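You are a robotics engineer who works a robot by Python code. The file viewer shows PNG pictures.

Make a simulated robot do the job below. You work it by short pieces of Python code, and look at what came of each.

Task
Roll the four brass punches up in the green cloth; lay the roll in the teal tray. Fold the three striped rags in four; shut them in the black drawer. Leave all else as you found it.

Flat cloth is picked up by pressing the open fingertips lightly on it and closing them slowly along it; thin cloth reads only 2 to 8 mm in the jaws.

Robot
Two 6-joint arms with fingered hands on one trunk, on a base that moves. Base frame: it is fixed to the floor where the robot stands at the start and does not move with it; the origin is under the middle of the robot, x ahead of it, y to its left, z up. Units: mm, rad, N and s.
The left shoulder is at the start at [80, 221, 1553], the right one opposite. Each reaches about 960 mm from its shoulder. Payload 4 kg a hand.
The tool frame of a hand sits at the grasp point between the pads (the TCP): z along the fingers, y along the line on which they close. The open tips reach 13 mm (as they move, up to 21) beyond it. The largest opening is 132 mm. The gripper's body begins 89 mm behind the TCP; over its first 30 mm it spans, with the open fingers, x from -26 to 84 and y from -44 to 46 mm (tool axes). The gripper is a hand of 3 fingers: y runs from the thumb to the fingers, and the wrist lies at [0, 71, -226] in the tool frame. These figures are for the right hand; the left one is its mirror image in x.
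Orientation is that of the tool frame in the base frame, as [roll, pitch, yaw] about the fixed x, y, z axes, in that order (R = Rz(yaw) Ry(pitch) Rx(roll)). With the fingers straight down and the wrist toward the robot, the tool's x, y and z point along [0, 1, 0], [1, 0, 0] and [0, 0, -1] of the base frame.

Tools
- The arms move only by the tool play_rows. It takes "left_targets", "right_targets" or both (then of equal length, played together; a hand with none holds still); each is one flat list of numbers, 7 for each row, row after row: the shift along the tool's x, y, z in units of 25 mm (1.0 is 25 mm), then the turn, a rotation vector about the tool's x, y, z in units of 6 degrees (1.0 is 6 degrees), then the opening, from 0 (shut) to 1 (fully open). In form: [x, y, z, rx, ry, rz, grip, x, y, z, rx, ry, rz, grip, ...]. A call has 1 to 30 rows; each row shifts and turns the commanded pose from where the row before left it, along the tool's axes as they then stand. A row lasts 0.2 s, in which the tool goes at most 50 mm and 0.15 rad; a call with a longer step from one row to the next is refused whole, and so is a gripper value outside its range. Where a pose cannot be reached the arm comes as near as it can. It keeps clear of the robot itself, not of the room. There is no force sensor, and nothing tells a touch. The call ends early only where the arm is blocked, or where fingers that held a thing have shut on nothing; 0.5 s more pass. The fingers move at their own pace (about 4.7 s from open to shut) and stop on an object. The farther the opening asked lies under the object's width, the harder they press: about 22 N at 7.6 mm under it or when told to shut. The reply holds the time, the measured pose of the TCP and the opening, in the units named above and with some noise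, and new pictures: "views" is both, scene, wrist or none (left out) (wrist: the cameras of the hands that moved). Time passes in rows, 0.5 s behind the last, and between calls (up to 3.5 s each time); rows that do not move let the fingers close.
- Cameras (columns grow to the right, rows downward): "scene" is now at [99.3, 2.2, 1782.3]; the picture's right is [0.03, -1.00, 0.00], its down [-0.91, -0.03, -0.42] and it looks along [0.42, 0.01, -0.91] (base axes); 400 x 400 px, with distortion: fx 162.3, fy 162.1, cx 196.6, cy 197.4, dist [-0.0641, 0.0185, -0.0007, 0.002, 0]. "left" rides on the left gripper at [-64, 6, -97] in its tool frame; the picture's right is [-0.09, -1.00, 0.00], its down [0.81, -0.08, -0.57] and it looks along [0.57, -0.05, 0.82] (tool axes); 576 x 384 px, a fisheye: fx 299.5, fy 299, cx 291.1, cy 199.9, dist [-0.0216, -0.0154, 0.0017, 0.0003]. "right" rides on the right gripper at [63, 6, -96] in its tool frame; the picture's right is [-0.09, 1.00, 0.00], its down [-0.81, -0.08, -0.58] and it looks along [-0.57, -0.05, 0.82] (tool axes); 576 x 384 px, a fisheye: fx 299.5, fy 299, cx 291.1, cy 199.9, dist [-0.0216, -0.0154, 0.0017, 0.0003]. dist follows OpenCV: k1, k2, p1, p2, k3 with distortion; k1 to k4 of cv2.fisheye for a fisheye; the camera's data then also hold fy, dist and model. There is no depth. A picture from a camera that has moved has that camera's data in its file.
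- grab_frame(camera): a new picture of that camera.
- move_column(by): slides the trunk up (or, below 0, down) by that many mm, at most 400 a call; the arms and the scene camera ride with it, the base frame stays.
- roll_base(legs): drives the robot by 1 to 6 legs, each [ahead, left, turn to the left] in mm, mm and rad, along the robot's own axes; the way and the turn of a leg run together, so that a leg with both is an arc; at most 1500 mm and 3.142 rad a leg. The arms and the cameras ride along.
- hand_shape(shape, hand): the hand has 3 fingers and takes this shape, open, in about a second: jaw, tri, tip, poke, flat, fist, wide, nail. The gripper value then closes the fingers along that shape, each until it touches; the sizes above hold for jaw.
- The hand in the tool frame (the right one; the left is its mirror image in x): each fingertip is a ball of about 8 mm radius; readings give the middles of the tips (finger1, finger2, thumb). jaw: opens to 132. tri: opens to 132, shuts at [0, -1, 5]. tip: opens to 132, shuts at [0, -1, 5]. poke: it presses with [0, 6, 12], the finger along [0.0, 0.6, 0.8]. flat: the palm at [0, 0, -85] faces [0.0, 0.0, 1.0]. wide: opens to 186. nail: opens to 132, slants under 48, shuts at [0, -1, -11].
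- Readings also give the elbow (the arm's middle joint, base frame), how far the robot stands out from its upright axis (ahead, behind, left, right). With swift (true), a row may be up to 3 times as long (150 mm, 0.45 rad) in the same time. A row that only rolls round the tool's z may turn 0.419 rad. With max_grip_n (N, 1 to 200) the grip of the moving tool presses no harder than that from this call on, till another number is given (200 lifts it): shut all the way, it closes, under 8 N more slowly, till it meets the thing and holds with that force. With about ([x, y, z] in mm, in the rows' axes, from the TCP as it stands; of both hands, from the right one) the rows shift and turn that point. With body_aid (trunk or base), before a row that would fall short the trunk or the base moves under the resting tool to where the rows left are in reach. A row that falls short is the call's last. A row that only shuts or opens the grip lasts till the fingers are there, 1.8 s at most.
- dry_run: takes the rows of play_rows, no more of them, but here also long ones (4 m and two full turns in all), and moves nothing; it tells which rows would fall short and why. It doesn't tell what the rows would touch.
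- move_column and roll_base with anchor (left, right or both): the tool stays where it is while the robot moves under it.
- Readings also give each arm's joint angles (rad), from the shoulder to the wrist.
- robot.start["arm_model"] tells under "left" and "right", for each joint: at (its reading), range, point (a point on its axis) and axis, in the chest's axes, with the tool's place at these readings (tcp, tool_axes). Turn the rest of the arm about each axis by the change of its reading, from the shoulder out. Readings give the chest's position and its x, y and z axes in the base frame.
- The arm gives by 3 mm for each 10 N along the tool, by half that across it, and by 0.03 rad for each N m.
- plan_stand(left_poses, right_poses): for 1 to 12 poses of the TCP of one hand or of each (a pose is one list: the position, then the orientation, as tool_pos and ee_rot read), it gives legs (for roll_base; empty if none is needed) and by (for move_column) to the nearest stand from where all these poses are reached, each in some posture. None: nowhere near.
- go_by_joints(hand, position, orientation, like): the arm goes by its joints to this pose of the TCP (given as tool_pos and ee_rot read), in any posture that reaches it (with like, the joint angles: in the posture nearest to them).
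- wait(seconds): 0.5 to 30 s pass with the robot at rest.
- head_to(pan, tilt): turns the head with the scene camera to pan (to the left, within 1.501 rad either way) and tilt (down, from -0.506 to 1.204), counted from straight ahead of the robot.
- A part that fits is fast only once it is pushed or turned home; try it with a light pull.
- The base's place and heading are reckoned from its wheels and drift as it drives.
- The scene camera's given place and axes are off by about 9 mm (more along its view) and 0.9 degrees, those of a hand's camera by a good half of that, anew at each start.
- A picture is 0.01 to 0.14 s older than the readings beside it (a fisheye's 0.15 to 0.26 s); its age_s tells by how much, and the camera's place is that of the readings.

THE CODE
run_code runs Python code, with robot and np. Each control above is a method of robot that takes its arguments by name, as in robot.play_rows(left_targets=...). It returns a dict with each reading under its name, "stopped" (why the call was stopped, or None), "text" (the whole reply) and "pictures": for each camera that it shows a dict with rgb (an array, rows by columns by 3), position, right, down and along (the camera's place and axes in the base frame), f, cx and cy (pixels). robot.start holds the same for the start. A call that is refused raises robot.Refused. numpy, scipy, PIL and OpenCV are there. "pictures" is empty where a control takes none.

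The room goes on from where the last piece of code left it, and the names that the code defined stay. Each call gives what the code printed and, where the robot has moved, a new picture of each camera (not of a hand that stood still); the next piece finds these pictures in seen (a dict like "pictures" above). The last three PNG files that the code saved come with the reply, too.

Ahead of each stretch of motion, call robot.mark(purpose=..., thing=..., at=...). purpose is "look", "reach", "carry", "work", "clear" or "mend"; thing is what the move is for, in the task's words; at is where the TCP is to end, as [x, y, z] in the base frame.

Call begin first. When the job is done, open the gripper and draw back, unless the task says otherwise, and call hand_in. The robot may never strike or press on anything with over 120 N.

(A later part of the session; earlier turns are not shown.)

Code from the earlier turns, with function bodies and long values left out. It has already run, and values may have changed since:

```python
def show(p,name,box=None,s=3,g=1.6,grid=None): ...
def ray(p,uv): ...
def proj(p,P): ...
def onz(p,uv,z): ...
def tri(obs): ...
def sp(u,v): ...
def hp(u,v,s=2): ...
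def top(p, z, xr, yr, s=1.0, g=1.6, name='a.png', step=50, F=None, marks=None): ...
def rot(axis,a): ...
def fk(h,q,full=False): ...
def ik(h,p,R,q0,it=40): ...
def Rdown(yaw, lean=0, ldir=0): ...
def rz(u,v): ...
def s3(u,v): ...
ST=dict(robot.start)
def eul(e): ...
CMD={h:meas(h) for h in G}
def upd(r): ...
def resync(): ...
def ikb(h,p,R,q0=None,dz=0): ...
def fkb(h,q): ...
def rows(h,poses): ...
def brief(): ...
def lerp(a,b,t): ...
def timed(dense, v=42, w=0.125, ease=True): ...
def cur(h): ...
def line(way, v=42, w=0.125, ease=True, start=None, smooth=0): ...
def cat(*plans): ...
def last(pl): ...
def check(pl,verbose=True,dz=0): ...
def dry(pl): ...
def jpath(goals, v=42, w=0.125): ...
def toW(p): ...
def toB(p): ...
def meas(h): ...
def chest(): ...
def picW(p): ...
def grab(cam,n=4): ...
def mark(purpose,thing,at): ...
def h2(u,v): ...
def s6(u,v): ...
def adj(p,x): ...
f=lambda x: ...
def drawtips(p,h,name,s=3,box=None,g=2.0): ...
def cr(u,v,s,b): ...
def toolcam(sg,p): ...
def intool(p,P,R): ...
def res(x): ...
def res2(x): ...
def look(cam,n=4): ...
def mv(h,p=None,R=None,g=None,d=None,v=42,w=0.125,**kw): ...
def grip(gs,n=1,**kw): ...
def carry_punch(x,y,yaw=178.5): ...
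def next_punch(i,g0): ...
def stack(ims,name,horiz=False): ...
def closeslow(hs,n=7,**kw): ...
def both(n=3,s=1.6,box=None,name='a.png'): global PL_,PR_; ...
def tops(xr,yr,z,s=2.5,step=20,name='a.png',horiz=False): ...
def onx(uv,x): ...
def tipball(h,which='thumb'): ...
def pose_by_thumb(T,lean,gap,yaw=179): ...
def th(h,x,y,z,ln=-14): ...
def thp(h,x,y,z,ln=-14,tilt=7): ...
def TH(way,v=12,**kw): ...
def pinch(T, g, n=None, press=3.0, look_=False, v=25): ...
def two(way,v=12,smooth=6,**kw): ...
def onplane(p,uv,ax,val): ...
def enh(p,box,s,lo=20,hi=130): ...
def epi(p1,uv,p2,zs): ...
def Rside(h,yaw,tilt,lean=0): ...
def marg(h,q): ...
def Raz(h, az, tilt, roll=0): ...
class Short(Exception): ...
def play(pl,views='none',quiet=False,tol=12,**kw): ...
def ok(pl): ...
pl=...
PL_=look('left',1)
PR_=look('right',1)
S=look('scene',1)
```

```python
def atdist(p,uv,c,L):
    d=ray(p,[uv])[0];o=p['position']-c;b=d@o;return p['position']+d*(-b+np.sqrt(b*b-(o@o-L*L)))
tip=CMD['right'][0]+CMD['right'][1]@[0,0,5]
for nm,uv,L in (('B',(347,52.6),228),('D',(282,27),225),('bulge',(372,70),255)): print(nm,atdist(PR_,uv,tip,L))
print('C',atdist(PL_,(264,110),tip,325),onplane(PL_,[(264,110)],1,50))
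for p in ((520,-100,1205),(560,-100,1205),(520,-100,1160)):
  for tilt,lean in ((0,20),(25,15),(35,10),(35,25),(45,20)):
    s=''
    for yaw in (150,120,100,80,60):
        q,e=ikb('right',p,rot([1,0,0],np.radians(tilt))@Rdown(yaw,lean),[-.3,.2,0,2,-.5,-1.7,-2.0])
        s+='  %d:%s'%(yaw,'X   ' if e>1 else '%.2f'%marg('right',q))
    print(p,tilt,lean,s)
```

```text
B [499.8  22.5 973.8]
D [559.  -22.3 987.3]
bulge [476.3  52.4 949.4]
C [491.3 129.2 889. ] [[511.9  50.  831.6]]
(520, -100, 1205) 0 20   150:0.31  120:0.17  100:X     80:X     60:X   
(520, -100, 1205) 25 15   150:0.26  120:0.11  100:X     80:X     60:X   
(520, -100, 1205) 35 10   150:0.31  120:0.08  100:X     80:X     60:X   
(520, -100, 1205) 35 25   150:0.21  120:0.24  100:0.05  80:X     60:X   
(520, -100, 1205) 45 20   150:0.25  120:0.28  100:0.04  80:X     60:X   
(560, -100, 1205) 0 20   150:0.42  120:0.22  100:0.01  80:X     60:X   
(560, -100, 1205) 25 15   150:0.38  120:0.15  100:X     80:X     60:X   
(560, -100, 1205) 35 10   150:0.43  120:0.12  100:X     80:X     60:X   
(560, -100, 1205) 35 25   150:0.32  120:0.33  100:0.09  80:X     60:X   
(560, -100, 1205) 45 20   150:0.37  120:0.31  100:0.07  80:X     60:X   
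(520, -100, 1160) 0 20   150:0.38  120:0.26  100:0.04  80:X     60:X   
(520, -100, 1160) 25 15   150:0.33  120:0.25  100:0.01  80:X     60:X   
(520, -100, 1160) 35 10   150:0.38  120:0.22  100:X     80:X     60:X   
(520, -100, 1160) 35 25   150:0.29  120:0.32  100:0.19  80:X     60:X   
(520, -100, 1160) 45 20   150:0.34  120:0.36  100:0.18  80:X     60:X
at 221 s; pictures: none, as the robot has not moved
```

```python
def Rpoint(hd,pitch,roll=0,h='left'):
    # z toward heading hd, pitched down by pitch; fingers (y) level, on the robot's side for roll 0
    z=np.array([np.cos(np.radians(hd))*np.cos(np.radians(pitch)),np.sin(np.radians(hd))*np.cos(np.radians(pitch)),-np.sin(np.radians(pitch))])
    a=np.radians(hd+(-90 if h=='left' else 90));y=np.array([np.cos(a),np.sin(a),0]);R=np.c_[np.cross(y,z),y,z]
    return R@rot([0,0,1],np.radians(roll))
for p in ((500,40,990),(540,-20,975)):
  for hd in (-70,-55,-40,-25):
    s=''
    for pitch in (0,20,40,55):
      for roll in (0,-25):
        q,e=ikb('left',p,Rpoint(hd,pitch,roll),[0,-.2,0,1.9,0.3,-1.0,-2.4])
        s+='  %d/%d:%s'%(pitch,roll,'X   ' if e>1 else '%.2f'%marg('left',q))
    print(p,hd,s)
```

```text
(500, 40, 990) -70   0/0:X     0/-25:X     20/0:X     20/-25:0.67  40/0:0.47  40/-25:0.77  55/0:0.72  55/-25:0.74
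(500, 40, 990) -55   0/0:X     0/-25:X     20/0:0.51  20/-25:0.85  40/0:0.76  40/-25:0.73  55/0:0.71  55/-25:0.73
(500, 40, 990) -40   0/0:0.76  0/-25:0.61  20/0:0.82  20/-25:0.83  40/0:0.75  40/-25:0.72  55/0:0.73  55/-25:0.64
(500, 40, 990) -25   0/0:0.93  0/-25:0.88  20/0:0.87  20/-25:0.86  40/0:0.79  40/-25:0.71  55/0:0.69  55/-25:0.45
(540, -20, 975) -70   0/0:X     0/-25:X     20/0:X     20/-25:0.92  40/0:0.75  40/-25:0.96  55/0:0.91  55/-25:0.95
(540, -20, 975) -55   0/0:1.07  0/-25:1.05  20/0:1.00  20/-25:1.01  40/0:0.95  40/-25:0.93  55/0:0.92  55/-25:0.82
(540, -20, 975) -40   0/0:0.68  0/-25:1.03  20/0:1.00  20/-25:1.00  40/0:0.96  40/-25:0.93  55/0:0.92  55/-25:0.65
(540, -20, 975) -25   0/0:0.90  0/-25:1.08  20/0:1.01  20/-25:0.99  40/0:0.87  40/-25:0.70  55/0:0.68  55/-25:0.46
at 221 s; pictures: none, as the robot has not moved
```

```python
mark('reach','yellow striped rag',[476,46,1039])
pl=line({'right':[([545,-5,1205],rot([1,0,0],np.radians(8))@Rdown(144,17),0),([570,-50,1205],rot([1,0,0],np.radians(15))@Rdown(118,22),0)],
'left':[([460,200,1045],Rpoint(-65,42,-25),0.45),([470,55,1040],Rpoint(-52,30,0),0.45)]},v=22,w=0.07,smooth=8)
if check(pl) and ok(pl): play(pl)
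upd(robot.wait(seconds=2))
both(1,1.6);print(PL_['position'])
```

```text
check right 16 rows margin 0.19 jump 0.05 bad [] qend [-0.44, 0.27, 0.0, 2.05, -0.66, -1.81, -1.74]
check left 16 rows margin 0.45 jump 0.21 bad [] qend [-0.27, -0.42, 0.0, 1.97, -0.33, -0.39, -1.57]
left [ 469.9   54.2 1041. ] err [-0.1 -0.8  1. ] rot 0.2 gap 59.2 q [-0.28, -0.43, 0.0, 1.98, -0.34, -0.39, -1.56]
right [ 570.7  -50.9 1204.7] err [ 0.7 -0.9 -0.3] rot 0.2 gap 6.8 q [-0.44, 0.27, 0.0, 2.05, -0.66, -1.82, -1.74]
t 224.4 chest z 1556.3 stopped None
[ 396.9  140.1 1033.9]
at 228 s; pictures: scene, right, left, a.png
```

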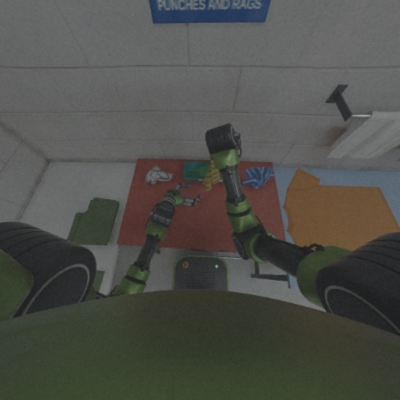

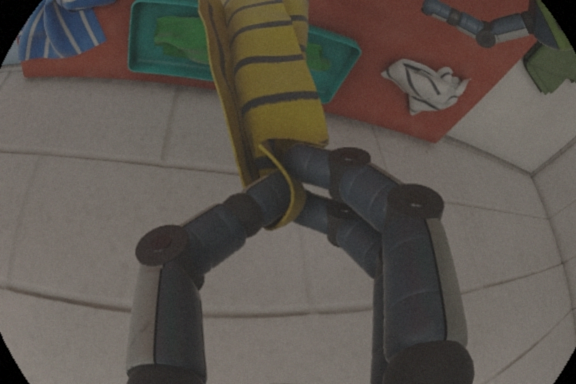

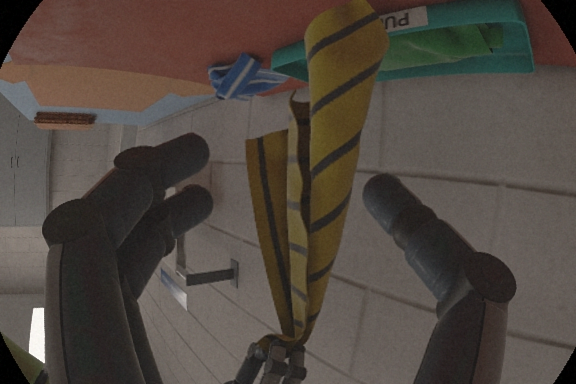

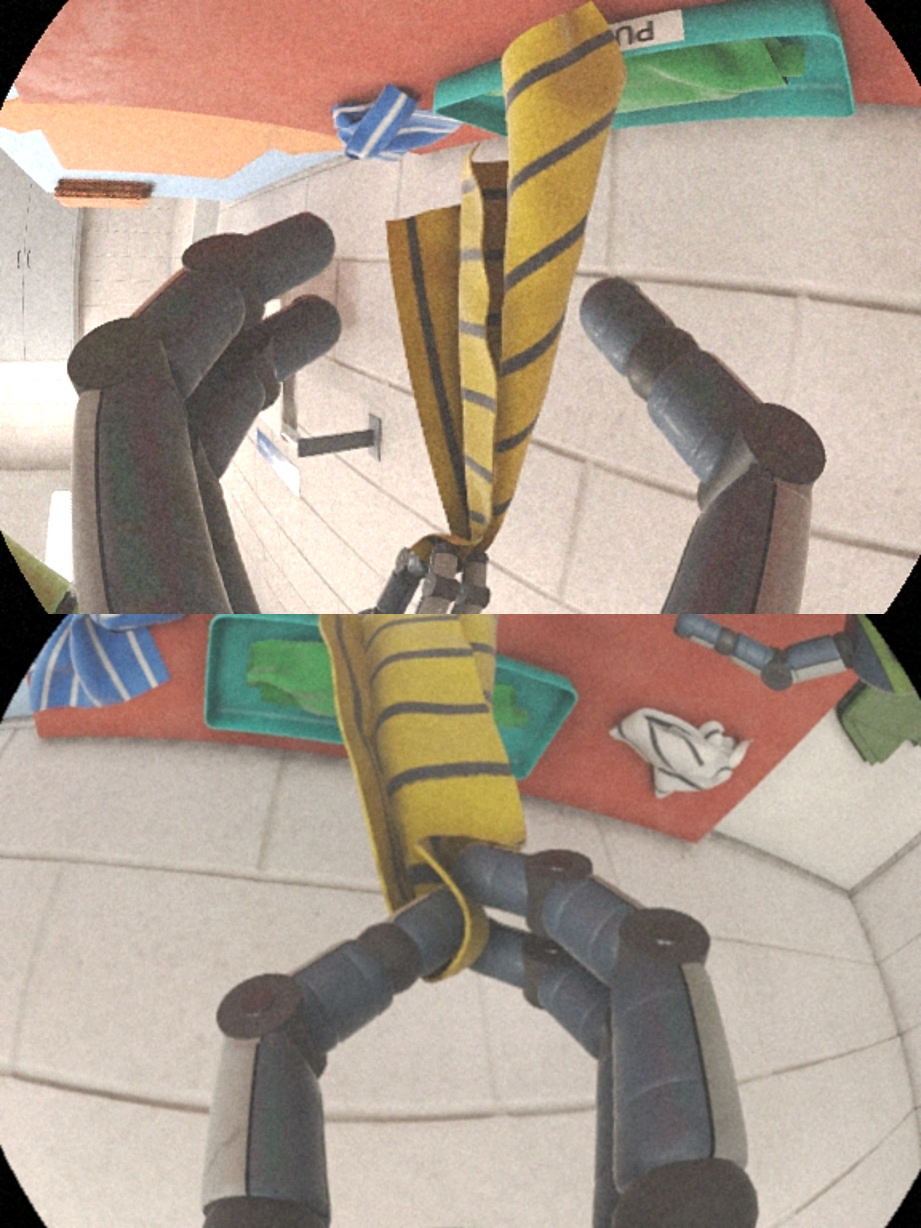

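```python
PL_=look('left',1);PR_=look('right',1);S=look('scene',2)
stack([enh(PL_,(225,0,405,350),3.4,5,120),enh(PR_,(180,0,360,200),5,5,130)],'a.png',True)
tip=CMD['right'][0]+CMD['right'][1]@[0,0,5]
def atdist2(p,uv,c,L):
    d=ray(p,[uv])[0];o=p['position']-c;b=d@o;s=np.sqrt(max(b*b-(o@o-L*L),0));return p['position']+d*(-b-s),p['position']+d*(-b+s)
print(tip)
for t in (200,220,240,260,280): print(t,[ (PL_['position']+ray(PL_,[uv])[0]*t).round() for uv in ((297,91),(243,139),(350,30))])
show(S,'b.png',(170,130,250,210),10,2)
```

```text
[ 571.9  -48.8 1200.5]
200 [array([522.,  -6., 979.]), array([ 499.,  -30., 1013.]), array([533.,  28., 938.])]
220 [array([534., -21., 974.]), array([ 509.,  -48., 1011.]), array([546.,  17., 929.])]
240 [array([547., -35., 968.]), array([ 520.,  -65., 1009.]), array([560.,   6., 919.])]
260 [array([559., -50., 963.]), array([ 530.,  -82., 1007.]), array([573.,  -5., 910.])]
280 [array([572., -64., 957.]), array([ 540.,  -99., 1005.]), array([587., -16., 900.])]
at 228 s; pictures: a.png, b.png
```

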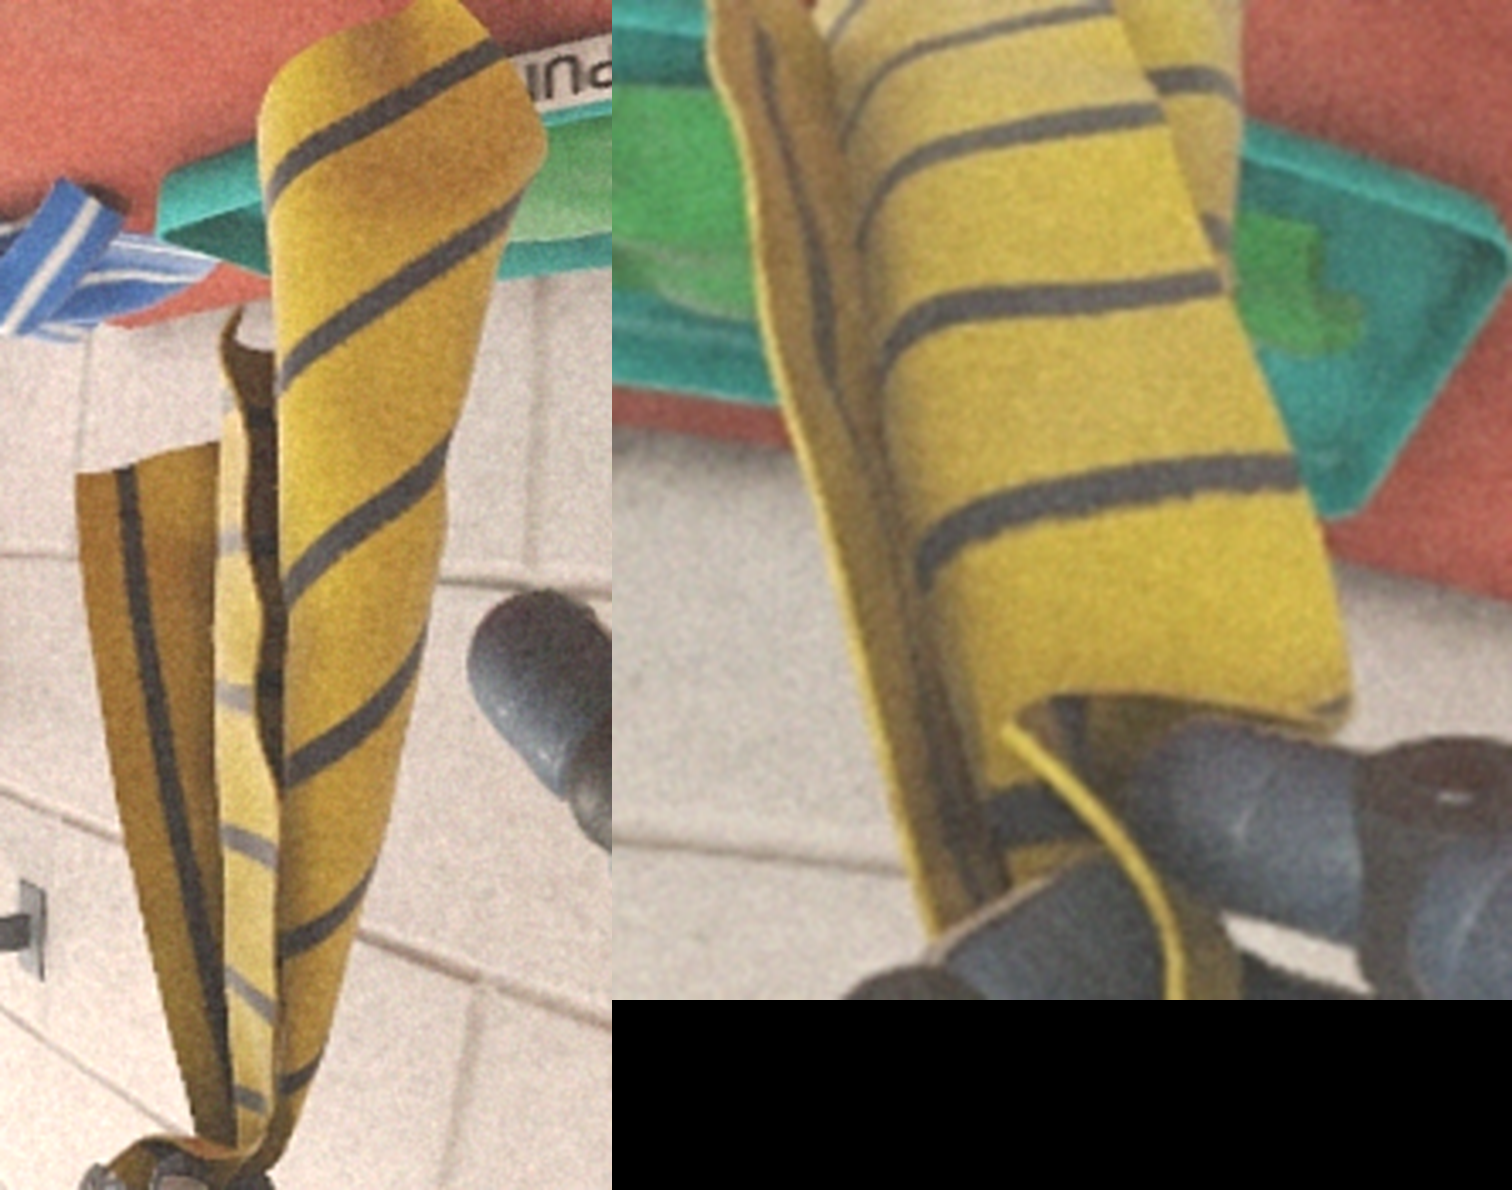

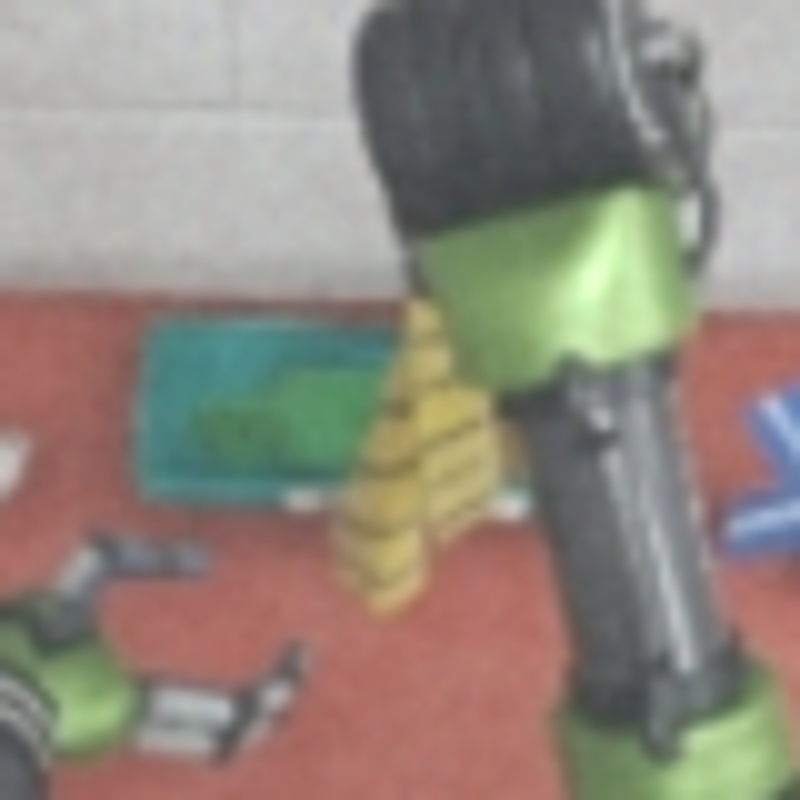

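```python
import inspect
print(brief())
```

```text
left [ 469.7   54.3 1040.7] err [-0.3 -0.7  0.7] rot 0.2 gap 59.2 q [-0.27, -0.43, 0.0, 1.98, -0.33, -0.39, -1.56]
right [ 570.7  -50.7 1204.6] err [ 0.7 -0.7 -0.4] rot 0.2 gap 6.8 q [-0.44, 0.27, 0.0, 2.05, -0.66, -1.82, -1.74]
t 226.6 chest z 1556.3 stopped None
None
at 228 s; pictures: none, as the robot has not moved
```

```python
PS_=look('scene',4);PL_=look('left',3);PR_=look('right',3)
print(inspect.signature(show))
stack([show(PL_,'a.png',None,1.8,2.3),show(PR_,'a.png',None,1.8,2.0)],'a.png')
show(PS_,'b.png',None,2.5,1.6)
print(PL_['position'],PL_['right'],PL_['down'],PL_['along'])
print(PR_['position'],PR_['right'],PR_['down'],PR_['along'])
for P in (PS_,PL_,PR_): print(proj(P,np.array([[540,-28,971],[530,-82,1000],[570,-50,1205]])))
```

```text
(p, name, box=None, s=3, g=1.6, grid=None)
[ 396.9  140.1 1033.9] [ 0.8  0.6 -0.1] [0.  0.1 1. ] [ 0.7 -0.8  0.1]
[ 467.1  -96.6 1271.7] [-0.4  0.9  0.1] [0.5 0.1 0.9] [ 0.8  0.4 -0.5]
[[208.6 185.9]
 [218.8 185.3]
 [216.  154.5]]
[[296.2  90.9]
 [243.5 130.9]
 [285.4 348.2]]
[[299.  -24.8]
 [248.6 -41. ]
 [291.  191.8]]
at 228 s; pictures: a.png, b.png
```

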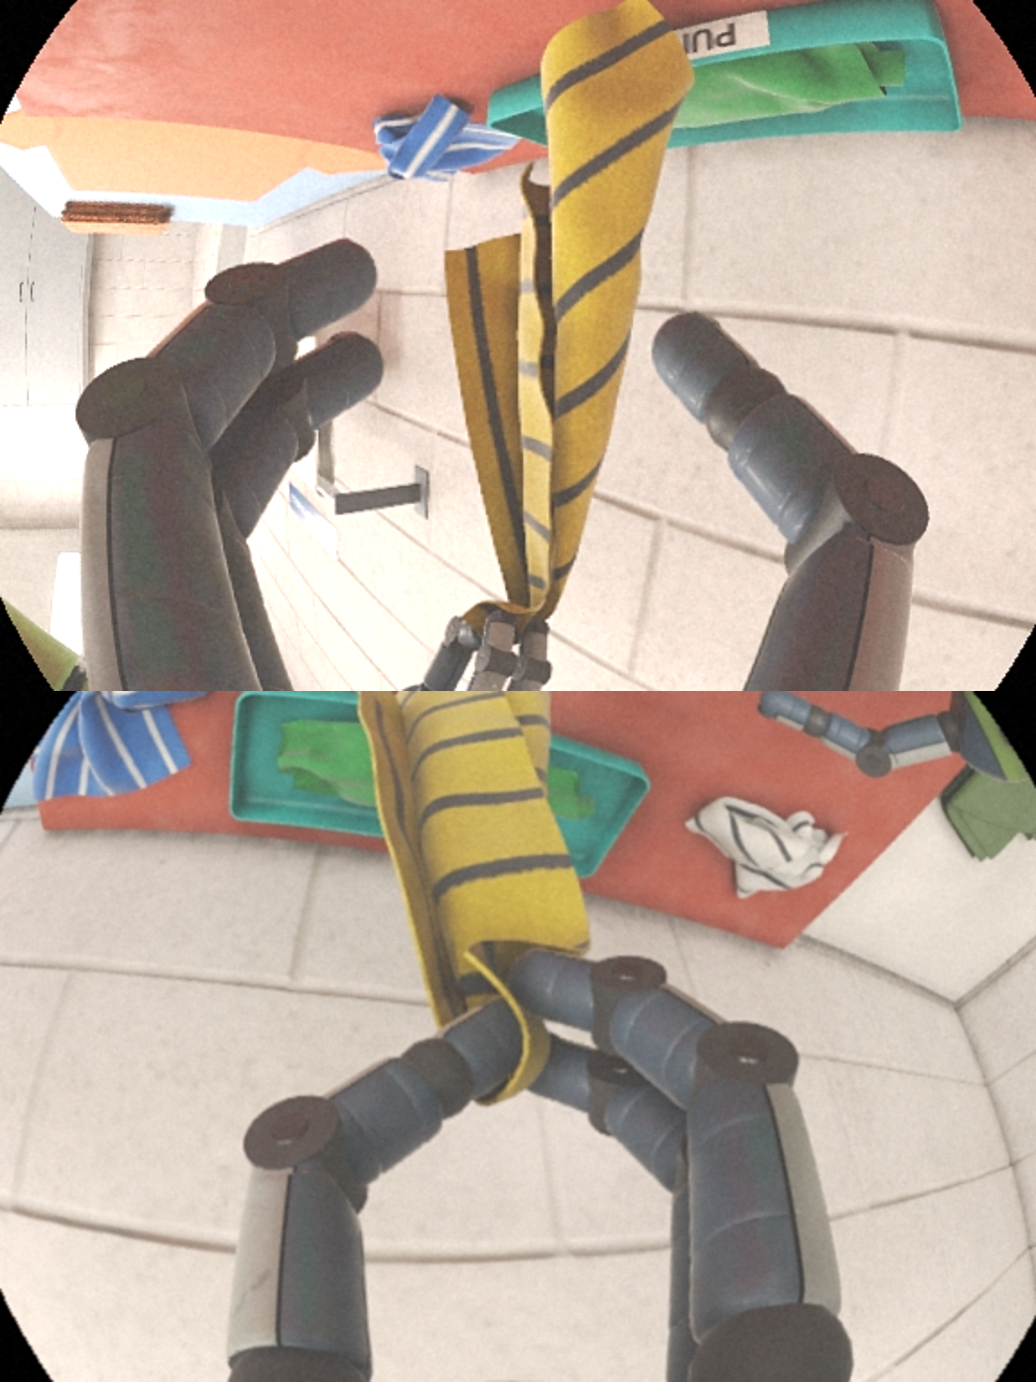

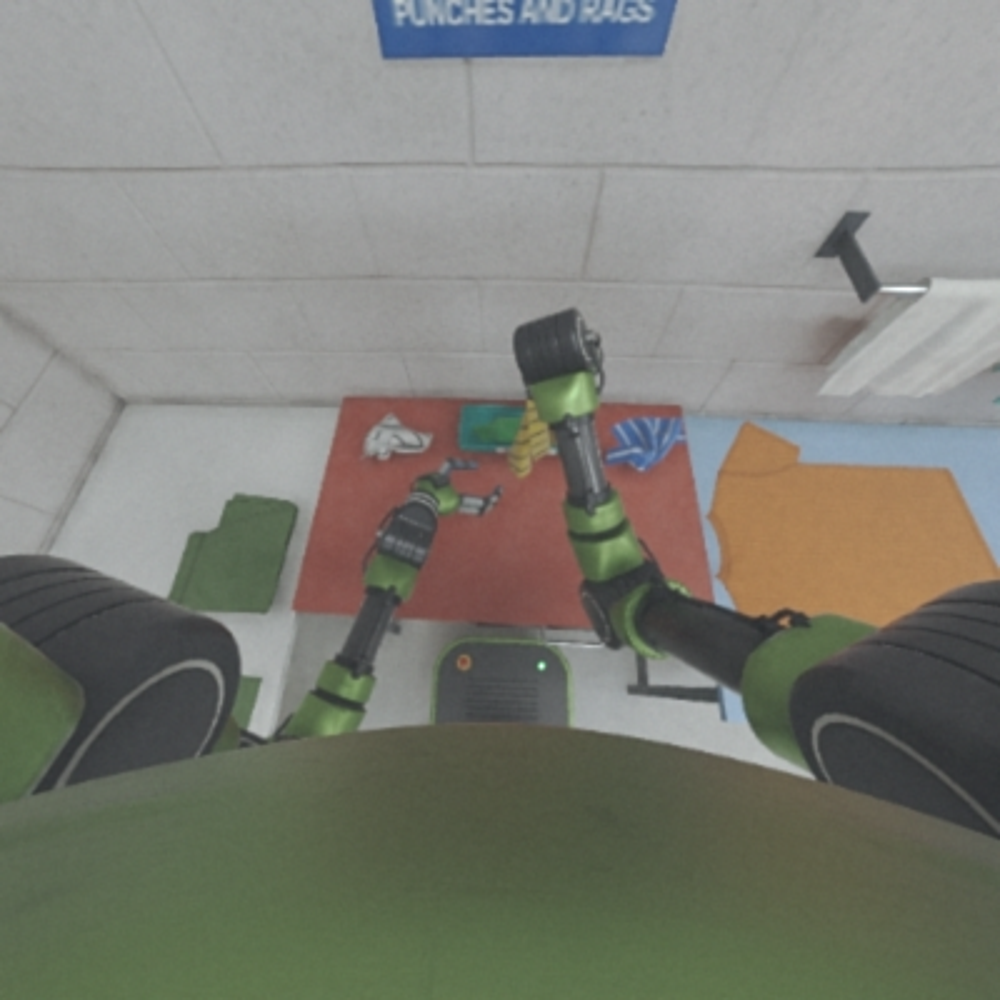

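```python
P1=look('left',1)
im=enh(PL_,(220,0,420,360),3.2,10,150).rotate(180)
im2=enh(PS_,(185,140,245,210),14,30,190)
stack([im,im2],'a.png',True)
for hd,pt in [(-20,30),(-25,30),(-35,30),(-52,30),(-20,45),(-30,45)]:
    R=Rpoint(hd,pt);q,e=ikb('left',[545,-35,990],R);print(hd,pt,np.round(q,2),round(e,1),marg('left',q))
```

```text
-20 30 [-0.8 -0.   0.   1.5 -1.2 -1.2 -0.4] 0.0 0.816095163407339
-25 30 [-0.8 -0.1  0.   1.5 -1.2 -1.1 -0.4] 0.1 0.9307481759092768
-35 30 [-0.7 -0.1  0.   1.6 -1.1 -0.8 -0.6] 0.0 1.0074052964593212
-52 30 [-0.5 -0.1  0.   1.6 -0.8 -0.4 -1. ] 0.0 0.9825790086884822
-20 45 [-0.8  0.1  0.   1.5 -1.  -1.3 -0.8] 0.1 0.6811996525976736
-30 45 [-0.7 -0.   0.   1.6 -0.9 -1.1 -0.9] 0.0 0.8679488634265431
at 228 s; pictures: a.png
```

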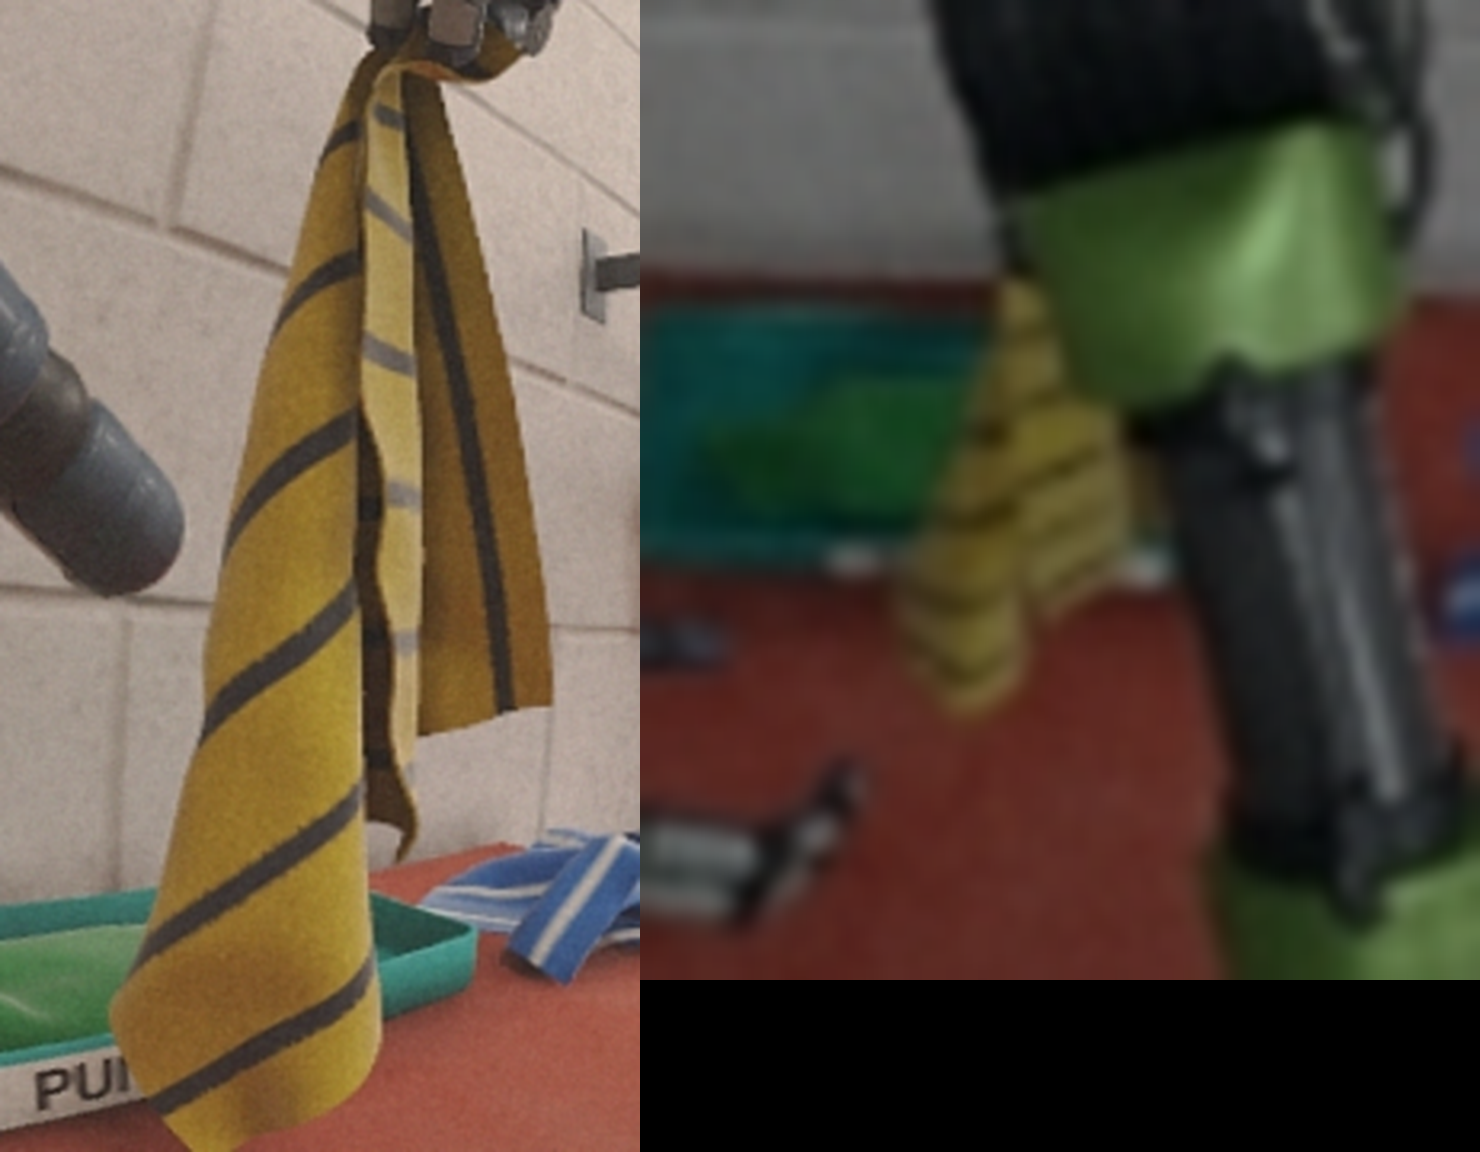

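```python
B=np.array([540,-28,971.])
Rl=Rpoint(-27,18)
tgt=B+[0,0,24]+Rl[:,1]*13+Rl[:,2]*18
pre=tgt-Rl[:,2]*62
print(tgt,pre,ikb('left',pre,Rl),ikb('left',tgt,Rl))
pl=line({'left':[(pre,Rl,0.26)]},v=30,w=0.11)
if check(pl) and ok(pl):
    mark('reach','yellow striped rag, second corner',tgt)
    play(pl)
    PL_=look('left',1);PS_=look('scene',3)
    print(proj(PL_,np.array([B,tgt])))
    stack([enh(PL_,(130,0,470,384),3,10,150).rotate(180),enh(PS_,(175,140,245,220),7,30,190)],'a.png',True)
```

```text
[549.4 -47.4 989.4] [ 496.8  -20.6 1008.6] (array([-0.8, -0.2,  0. ,  1.6, -1.4, -1.1, -0.1]), np.float64(0.005083273008892631)) (array([-0.8, -0. ,  0. ,  1.4, -1.4, -1. , -0.1]), np.float64(0.0059116525652751235))
check left 6 rows margin 0.62 jump 0.48 bad [] qend [-0.83, -0.21, 0.0, 1.59, -1.4, -1.05, -0.12]
left [ 496.5  -21.7 1008.6] err [-0.3 -1.1  0. ] rot 0.2 gap 35.2 q [-0.84, -0.22, 0.0, 1.59, -1.41, -1.06, -0.11]
right [ 570.4  -50.8 1204.8] err [ 0.4 -0.8 -0.2] rot 0.2 gap 6.8 q [-0.44, 0.27, 0.0, 2.05, -0.66, -1.82, -1.74]
t 229.9 chest z 1556.3 stopped None
[[319.9  98.8]
 [289.8 130.4]]
at 230 s; pictures: scene, left, a.png
```

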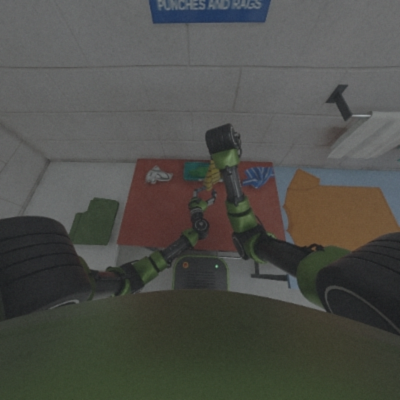

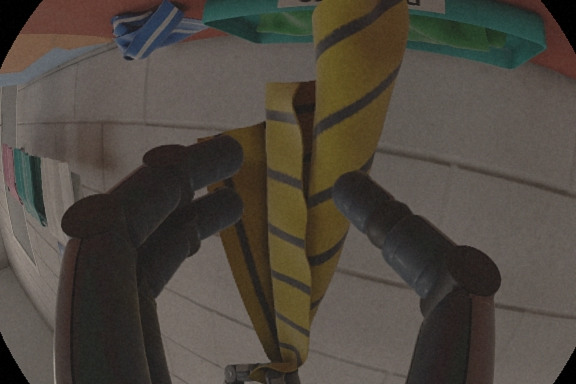

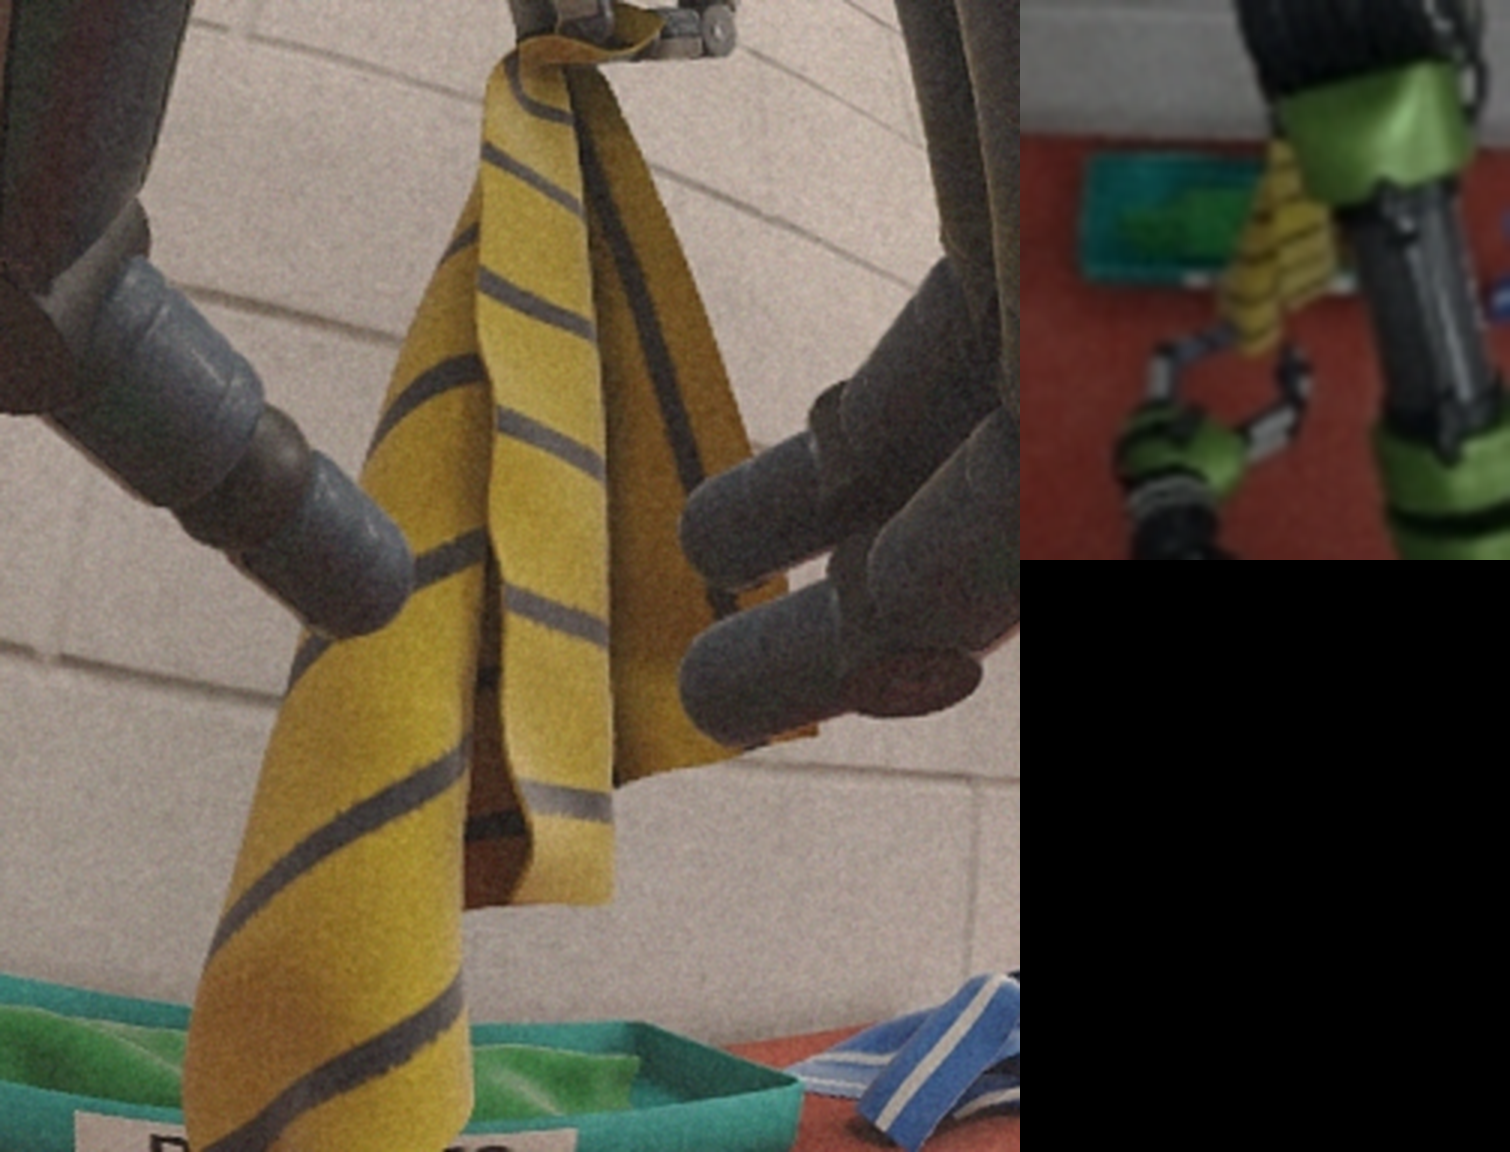

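```python
P2=PL_
c2=lambda x,y:(470-x/3,384-y/3);c1=lambda x,y:(420-x/3.2,360-y/3.2)
for a,b in [((400,860),(510,903)),((397,775),(522,792)),((392,640),(503,595)),((385,490),(497,418)),((363,345),(480,275))]:
    X,e=tri([(P1,c1(*a)),(P2,c2(*b))]);print(X,e,'tool',Rl.T@(X-CMD['left'][0]))
# bulge silhouettes at heights: rays in plan
for P,c,pts in [(P1,c1,[(362,760),(372,860),(165,860),(200,740),(415,760),(415,830)]),(P2,c2,[(470,700),(463,860),(290,700),(240,830),(610,760),(610,900)])]:
    for xy in pts:
        d=ray(P,[c(*xy)])[0];o=P['position'];t=(545-o[0])/d[0];print(xy,np.round(o[:2]),'heading %.1f'%np.degrees(np.arctan2(d[1],d[0])),np.round(o+t*d))
P3=look('left',1)
stack([enh(P2,(230,0,420,260),4,10,150).rotate(180),enh(P3,(230,0,420,260),4,10,150).rotate(180)],'a.png',True)
```

```text
[555.5 -47.1 963. ] [1.4, 1.4] tool [-23.5  -3.1  75.3]
[561.9 -50.5 984.9] [1.4, 1.4] tool [-0.4 -2.9 75.4]
[ 558.   -40.5 1022.3] [0.5, 0.5] tool [ 32.7 -10.   56.3]
[ 559.7  -35.7 1060.1] [0.1, 0.1] tool [ 68.5 -15.1  43.9]
[ 564.8  -29.  1097.3] [0.5, 0.5] tool [104.2 -23.4  33.8]
(362, 760) [397. 140.] heading -47.1 [545. -19. 996.]
(372, 860) [397. 140.] heading -48.1 [545. -25. 970.]
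(165, 860) [397. 140.] heading -35.5 [545.  35. 979.]
(200, 740) [397. 140.] heading -37.3 [ 545.   27. 1003.]
(415, 760) [397. 140.] heading -50.3 [545. -38. 994.]
(415, 830) [397. 140.] heading -50.6 [545. -40. 976.]
(470, 700) [398.  24.] heading -20.3 [545. -31. 998.]
(463, 860) [398.  24.] heading -20.8 [545. -32. 970.]
(290, 700) [398.  24.] heading -8.8 [545.   1. 994.]
(240, 830) [398.  24.] heading -6.6 [545.   7. 971.]
(610, 760) [398.  24.] heading -29.5 [545. -60. 991.]
(610, 900) [398.  24.] heading -30.2 [545. -62. 964.]
at 230 s; pictures: a.png
```

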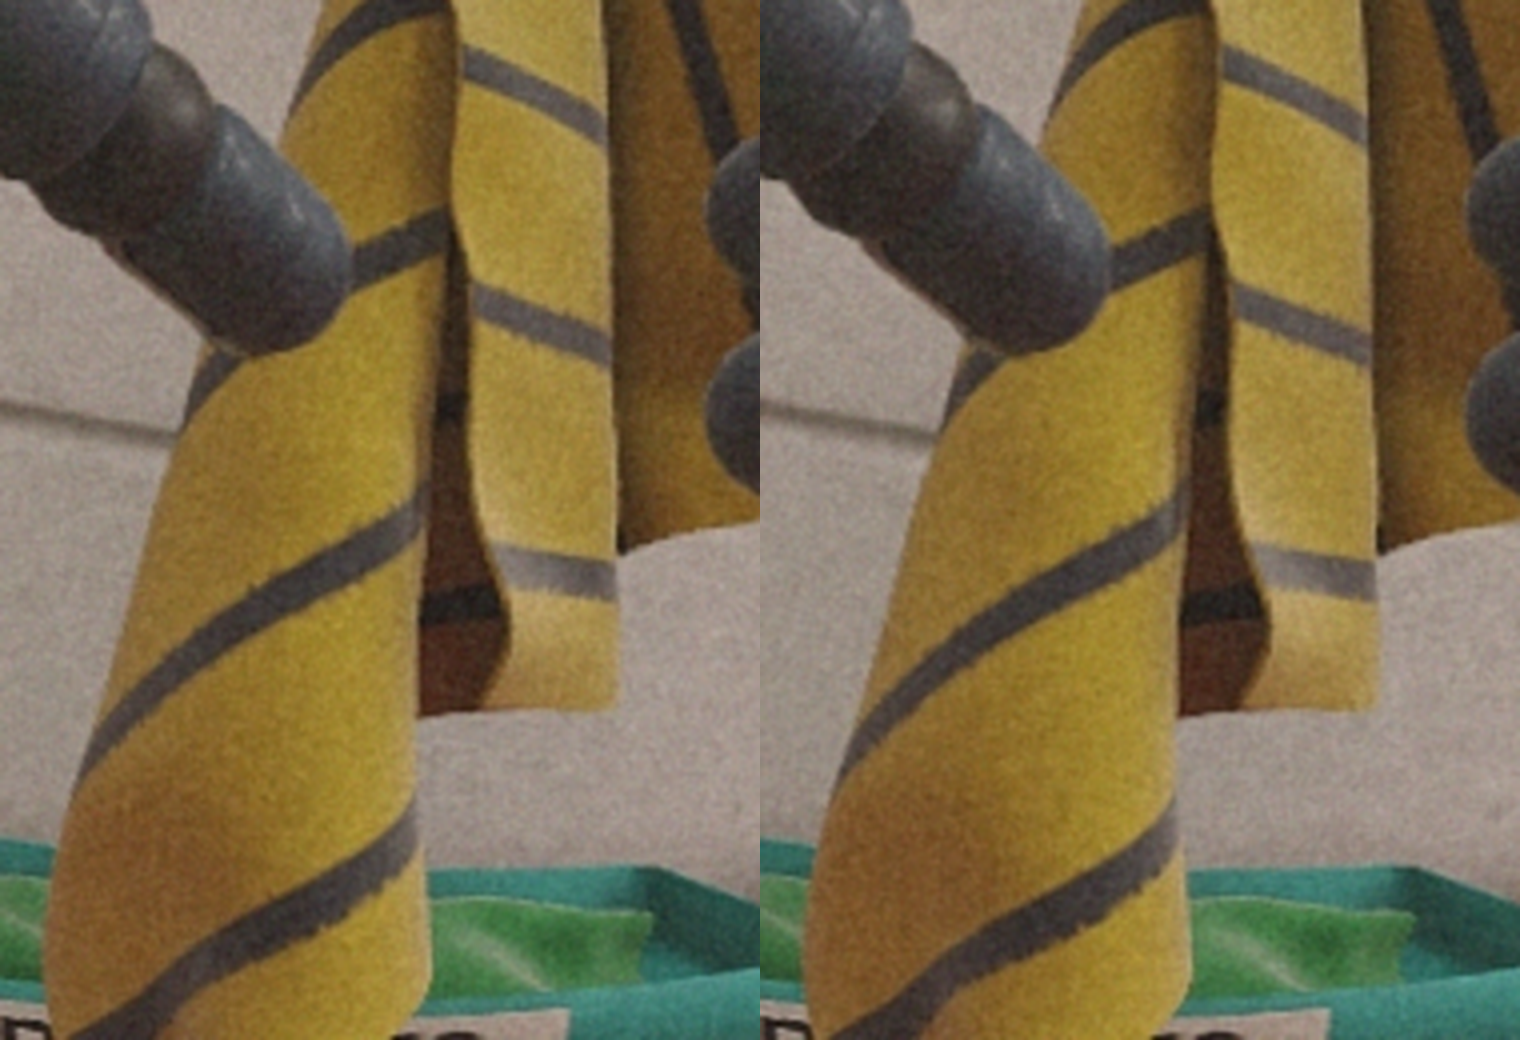

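```python
for a,b in [((552,705),(818,735)),((503,712),(745,752))]:
    X,e=tri([(P1,c1(*a)),(P2,c2(*b))]);print(X,e)
def thumb(g): return np.array([0,-(9+66*g),4.])
for hd in (-10,0):
    R2=Rpoint(hd,18)
    for t in [(548,-32,988),(567,-41,985),(579,-58,984)]:
        p=np.array(t)-R2@thumb(.26);q,e=ikb('left',p,R2);print(hd,p,np.round(q,2),round(e,1),round(marg('left',q),2),'fingers',p+R2@[12,25,5],p+R2@[-12,25,5],'knuckle',p+R2@[12,58,-47])
print({k:v for k,v in ST.items() if 'left' in k})
```

```text
[ 563.  -128.2 1002.1] [0.7, 0.7]
[ 573.5 -114.2  998.4] [0.5, 0.5]
-10 [539.7 -57.1 989.2] [-0.9  0.1  0.   1.2 -1.4 -1.4  0. ] 0.0 0.59 fingers [543.7 -83.2 999.1] [536.4 -81.9 976.3] knuckle [ 489.3 -107.1 1015.2]
-10 [558.7 -66.1 986.2] [-0.9  0.2  0.   1.1 -1.4 -1.4  0.1] 0.0 0.62 fingers [562.7 -92.2 996.1] [555.4 -90.9 973.3] knuckle [ 508.3 -116.1 1012.2]
-10 [570.7 -83.1 985.2] [-0.9  0.2  0.   1.  -1.4 -1.4  0.1] 0.0 0.62 fingers [ 574.7 -109.2  995.1] [ 567.4 -107.9  972.3] knuckle [ 520.3 -133.1 1011.2]
0 [544.2 -58.2 989.2] [-1.   0.2  0.   1.1 -1.3 -1.6  0.1] 0.0 0.41 fingers [552.7 -83.2 999.1] [545.2 -83.2 976.3] knuckle [ 503.2 -116.2 1015.2]
0 [563.2 -67.2 986.2] [-0.9  0.3  0.   0.9 -1.3 -1.6  0.1] 0.0 0.44 fingers [571.7 -92.2 996.1] [564.2 -92.2 973.3] knuckle [ 522.2 -125.2 1012.2]
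0 [575.2 -84.2 985.2] [-0.9  0.4  0.   0.8 -1.3 -1.6  0.2] 0.0 0.45 fingers [ 583.7 -109.2  995.1] [ 576.2 -109.2  972.3] knuckle [ 534.2 -142.2 1011.2]
{'left_tool_pos': [832.7, 163.7, 1008.6], 'left_ee_rot': [-3.141, -1.257, -0.649], 'left_finger_gap': 35.2, 'left_shape': 'jaw', 'left_fingertips': [[-11.9, 24.8, 5.1], [11.9, 25.3, 4.5], [0.0, -25.8, 4.5]], 'left_joint angles': [-0.838, -0.215, 0.0, 1.59, -1.407, -1.063, -0.112], 'left_elbow': [445.0, 516.0, 1182.0], 'trunk travel left (down, up)': [-809.0, 31.0], "left joints allow a turn about the tool's z of": [1.396, -4.363], 'left hand out of reach, approached as far as the arm can': "row 2 (row 2: the arm would meet the robot's body; short by 15.0 mm and 0.07 rad)"}
at 230 s; pictures: none, as the robot has not moved
```

```python
R2=Rpoint(-12,18)
W=[(np.array(t)-R2@thumb(g),R2,g) for t,g in [((546,-31,987),.26),((567,-40,984),.24)]]
pl=line({'left':W},v=16,w=0.1,smooth=5)
if check(pl) and ok(pl):
    play(pl)
    PL_=look('left',1);PS_=look('scene',3)
    stack([enh(PL_,(170,0,470,300),3.6,10,150).rotate(180),enh(PS_,(185,150,245,220),8,30,190)],'a.png',True)
```

```text
check left 6 rows margin 0.63 jump 0.12 bad [] qend [-0.89, 0.13, 0.0, 1.15, -1.38, -1.34, 0.04]
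left [557.4 -64.3 985.3] err [-0.7 -0.8  0.1] rot 0.5 gap 31.5 q [-0.9, 0.12, 0.0, 1.16, -1.39, -1.35, 0.04]
right [ 570.5  -51.4 1204.7] err [ 0.5 -1.4 -0.3] rot 0.2 gap 6.8 q [-0.44, 0.27, 0.0, 2.06, -0.66, -1.82, -1.74]
t 231.8 chest z 1556.3 stopped None
at 233 s; pictures: scene, left, a.png
```

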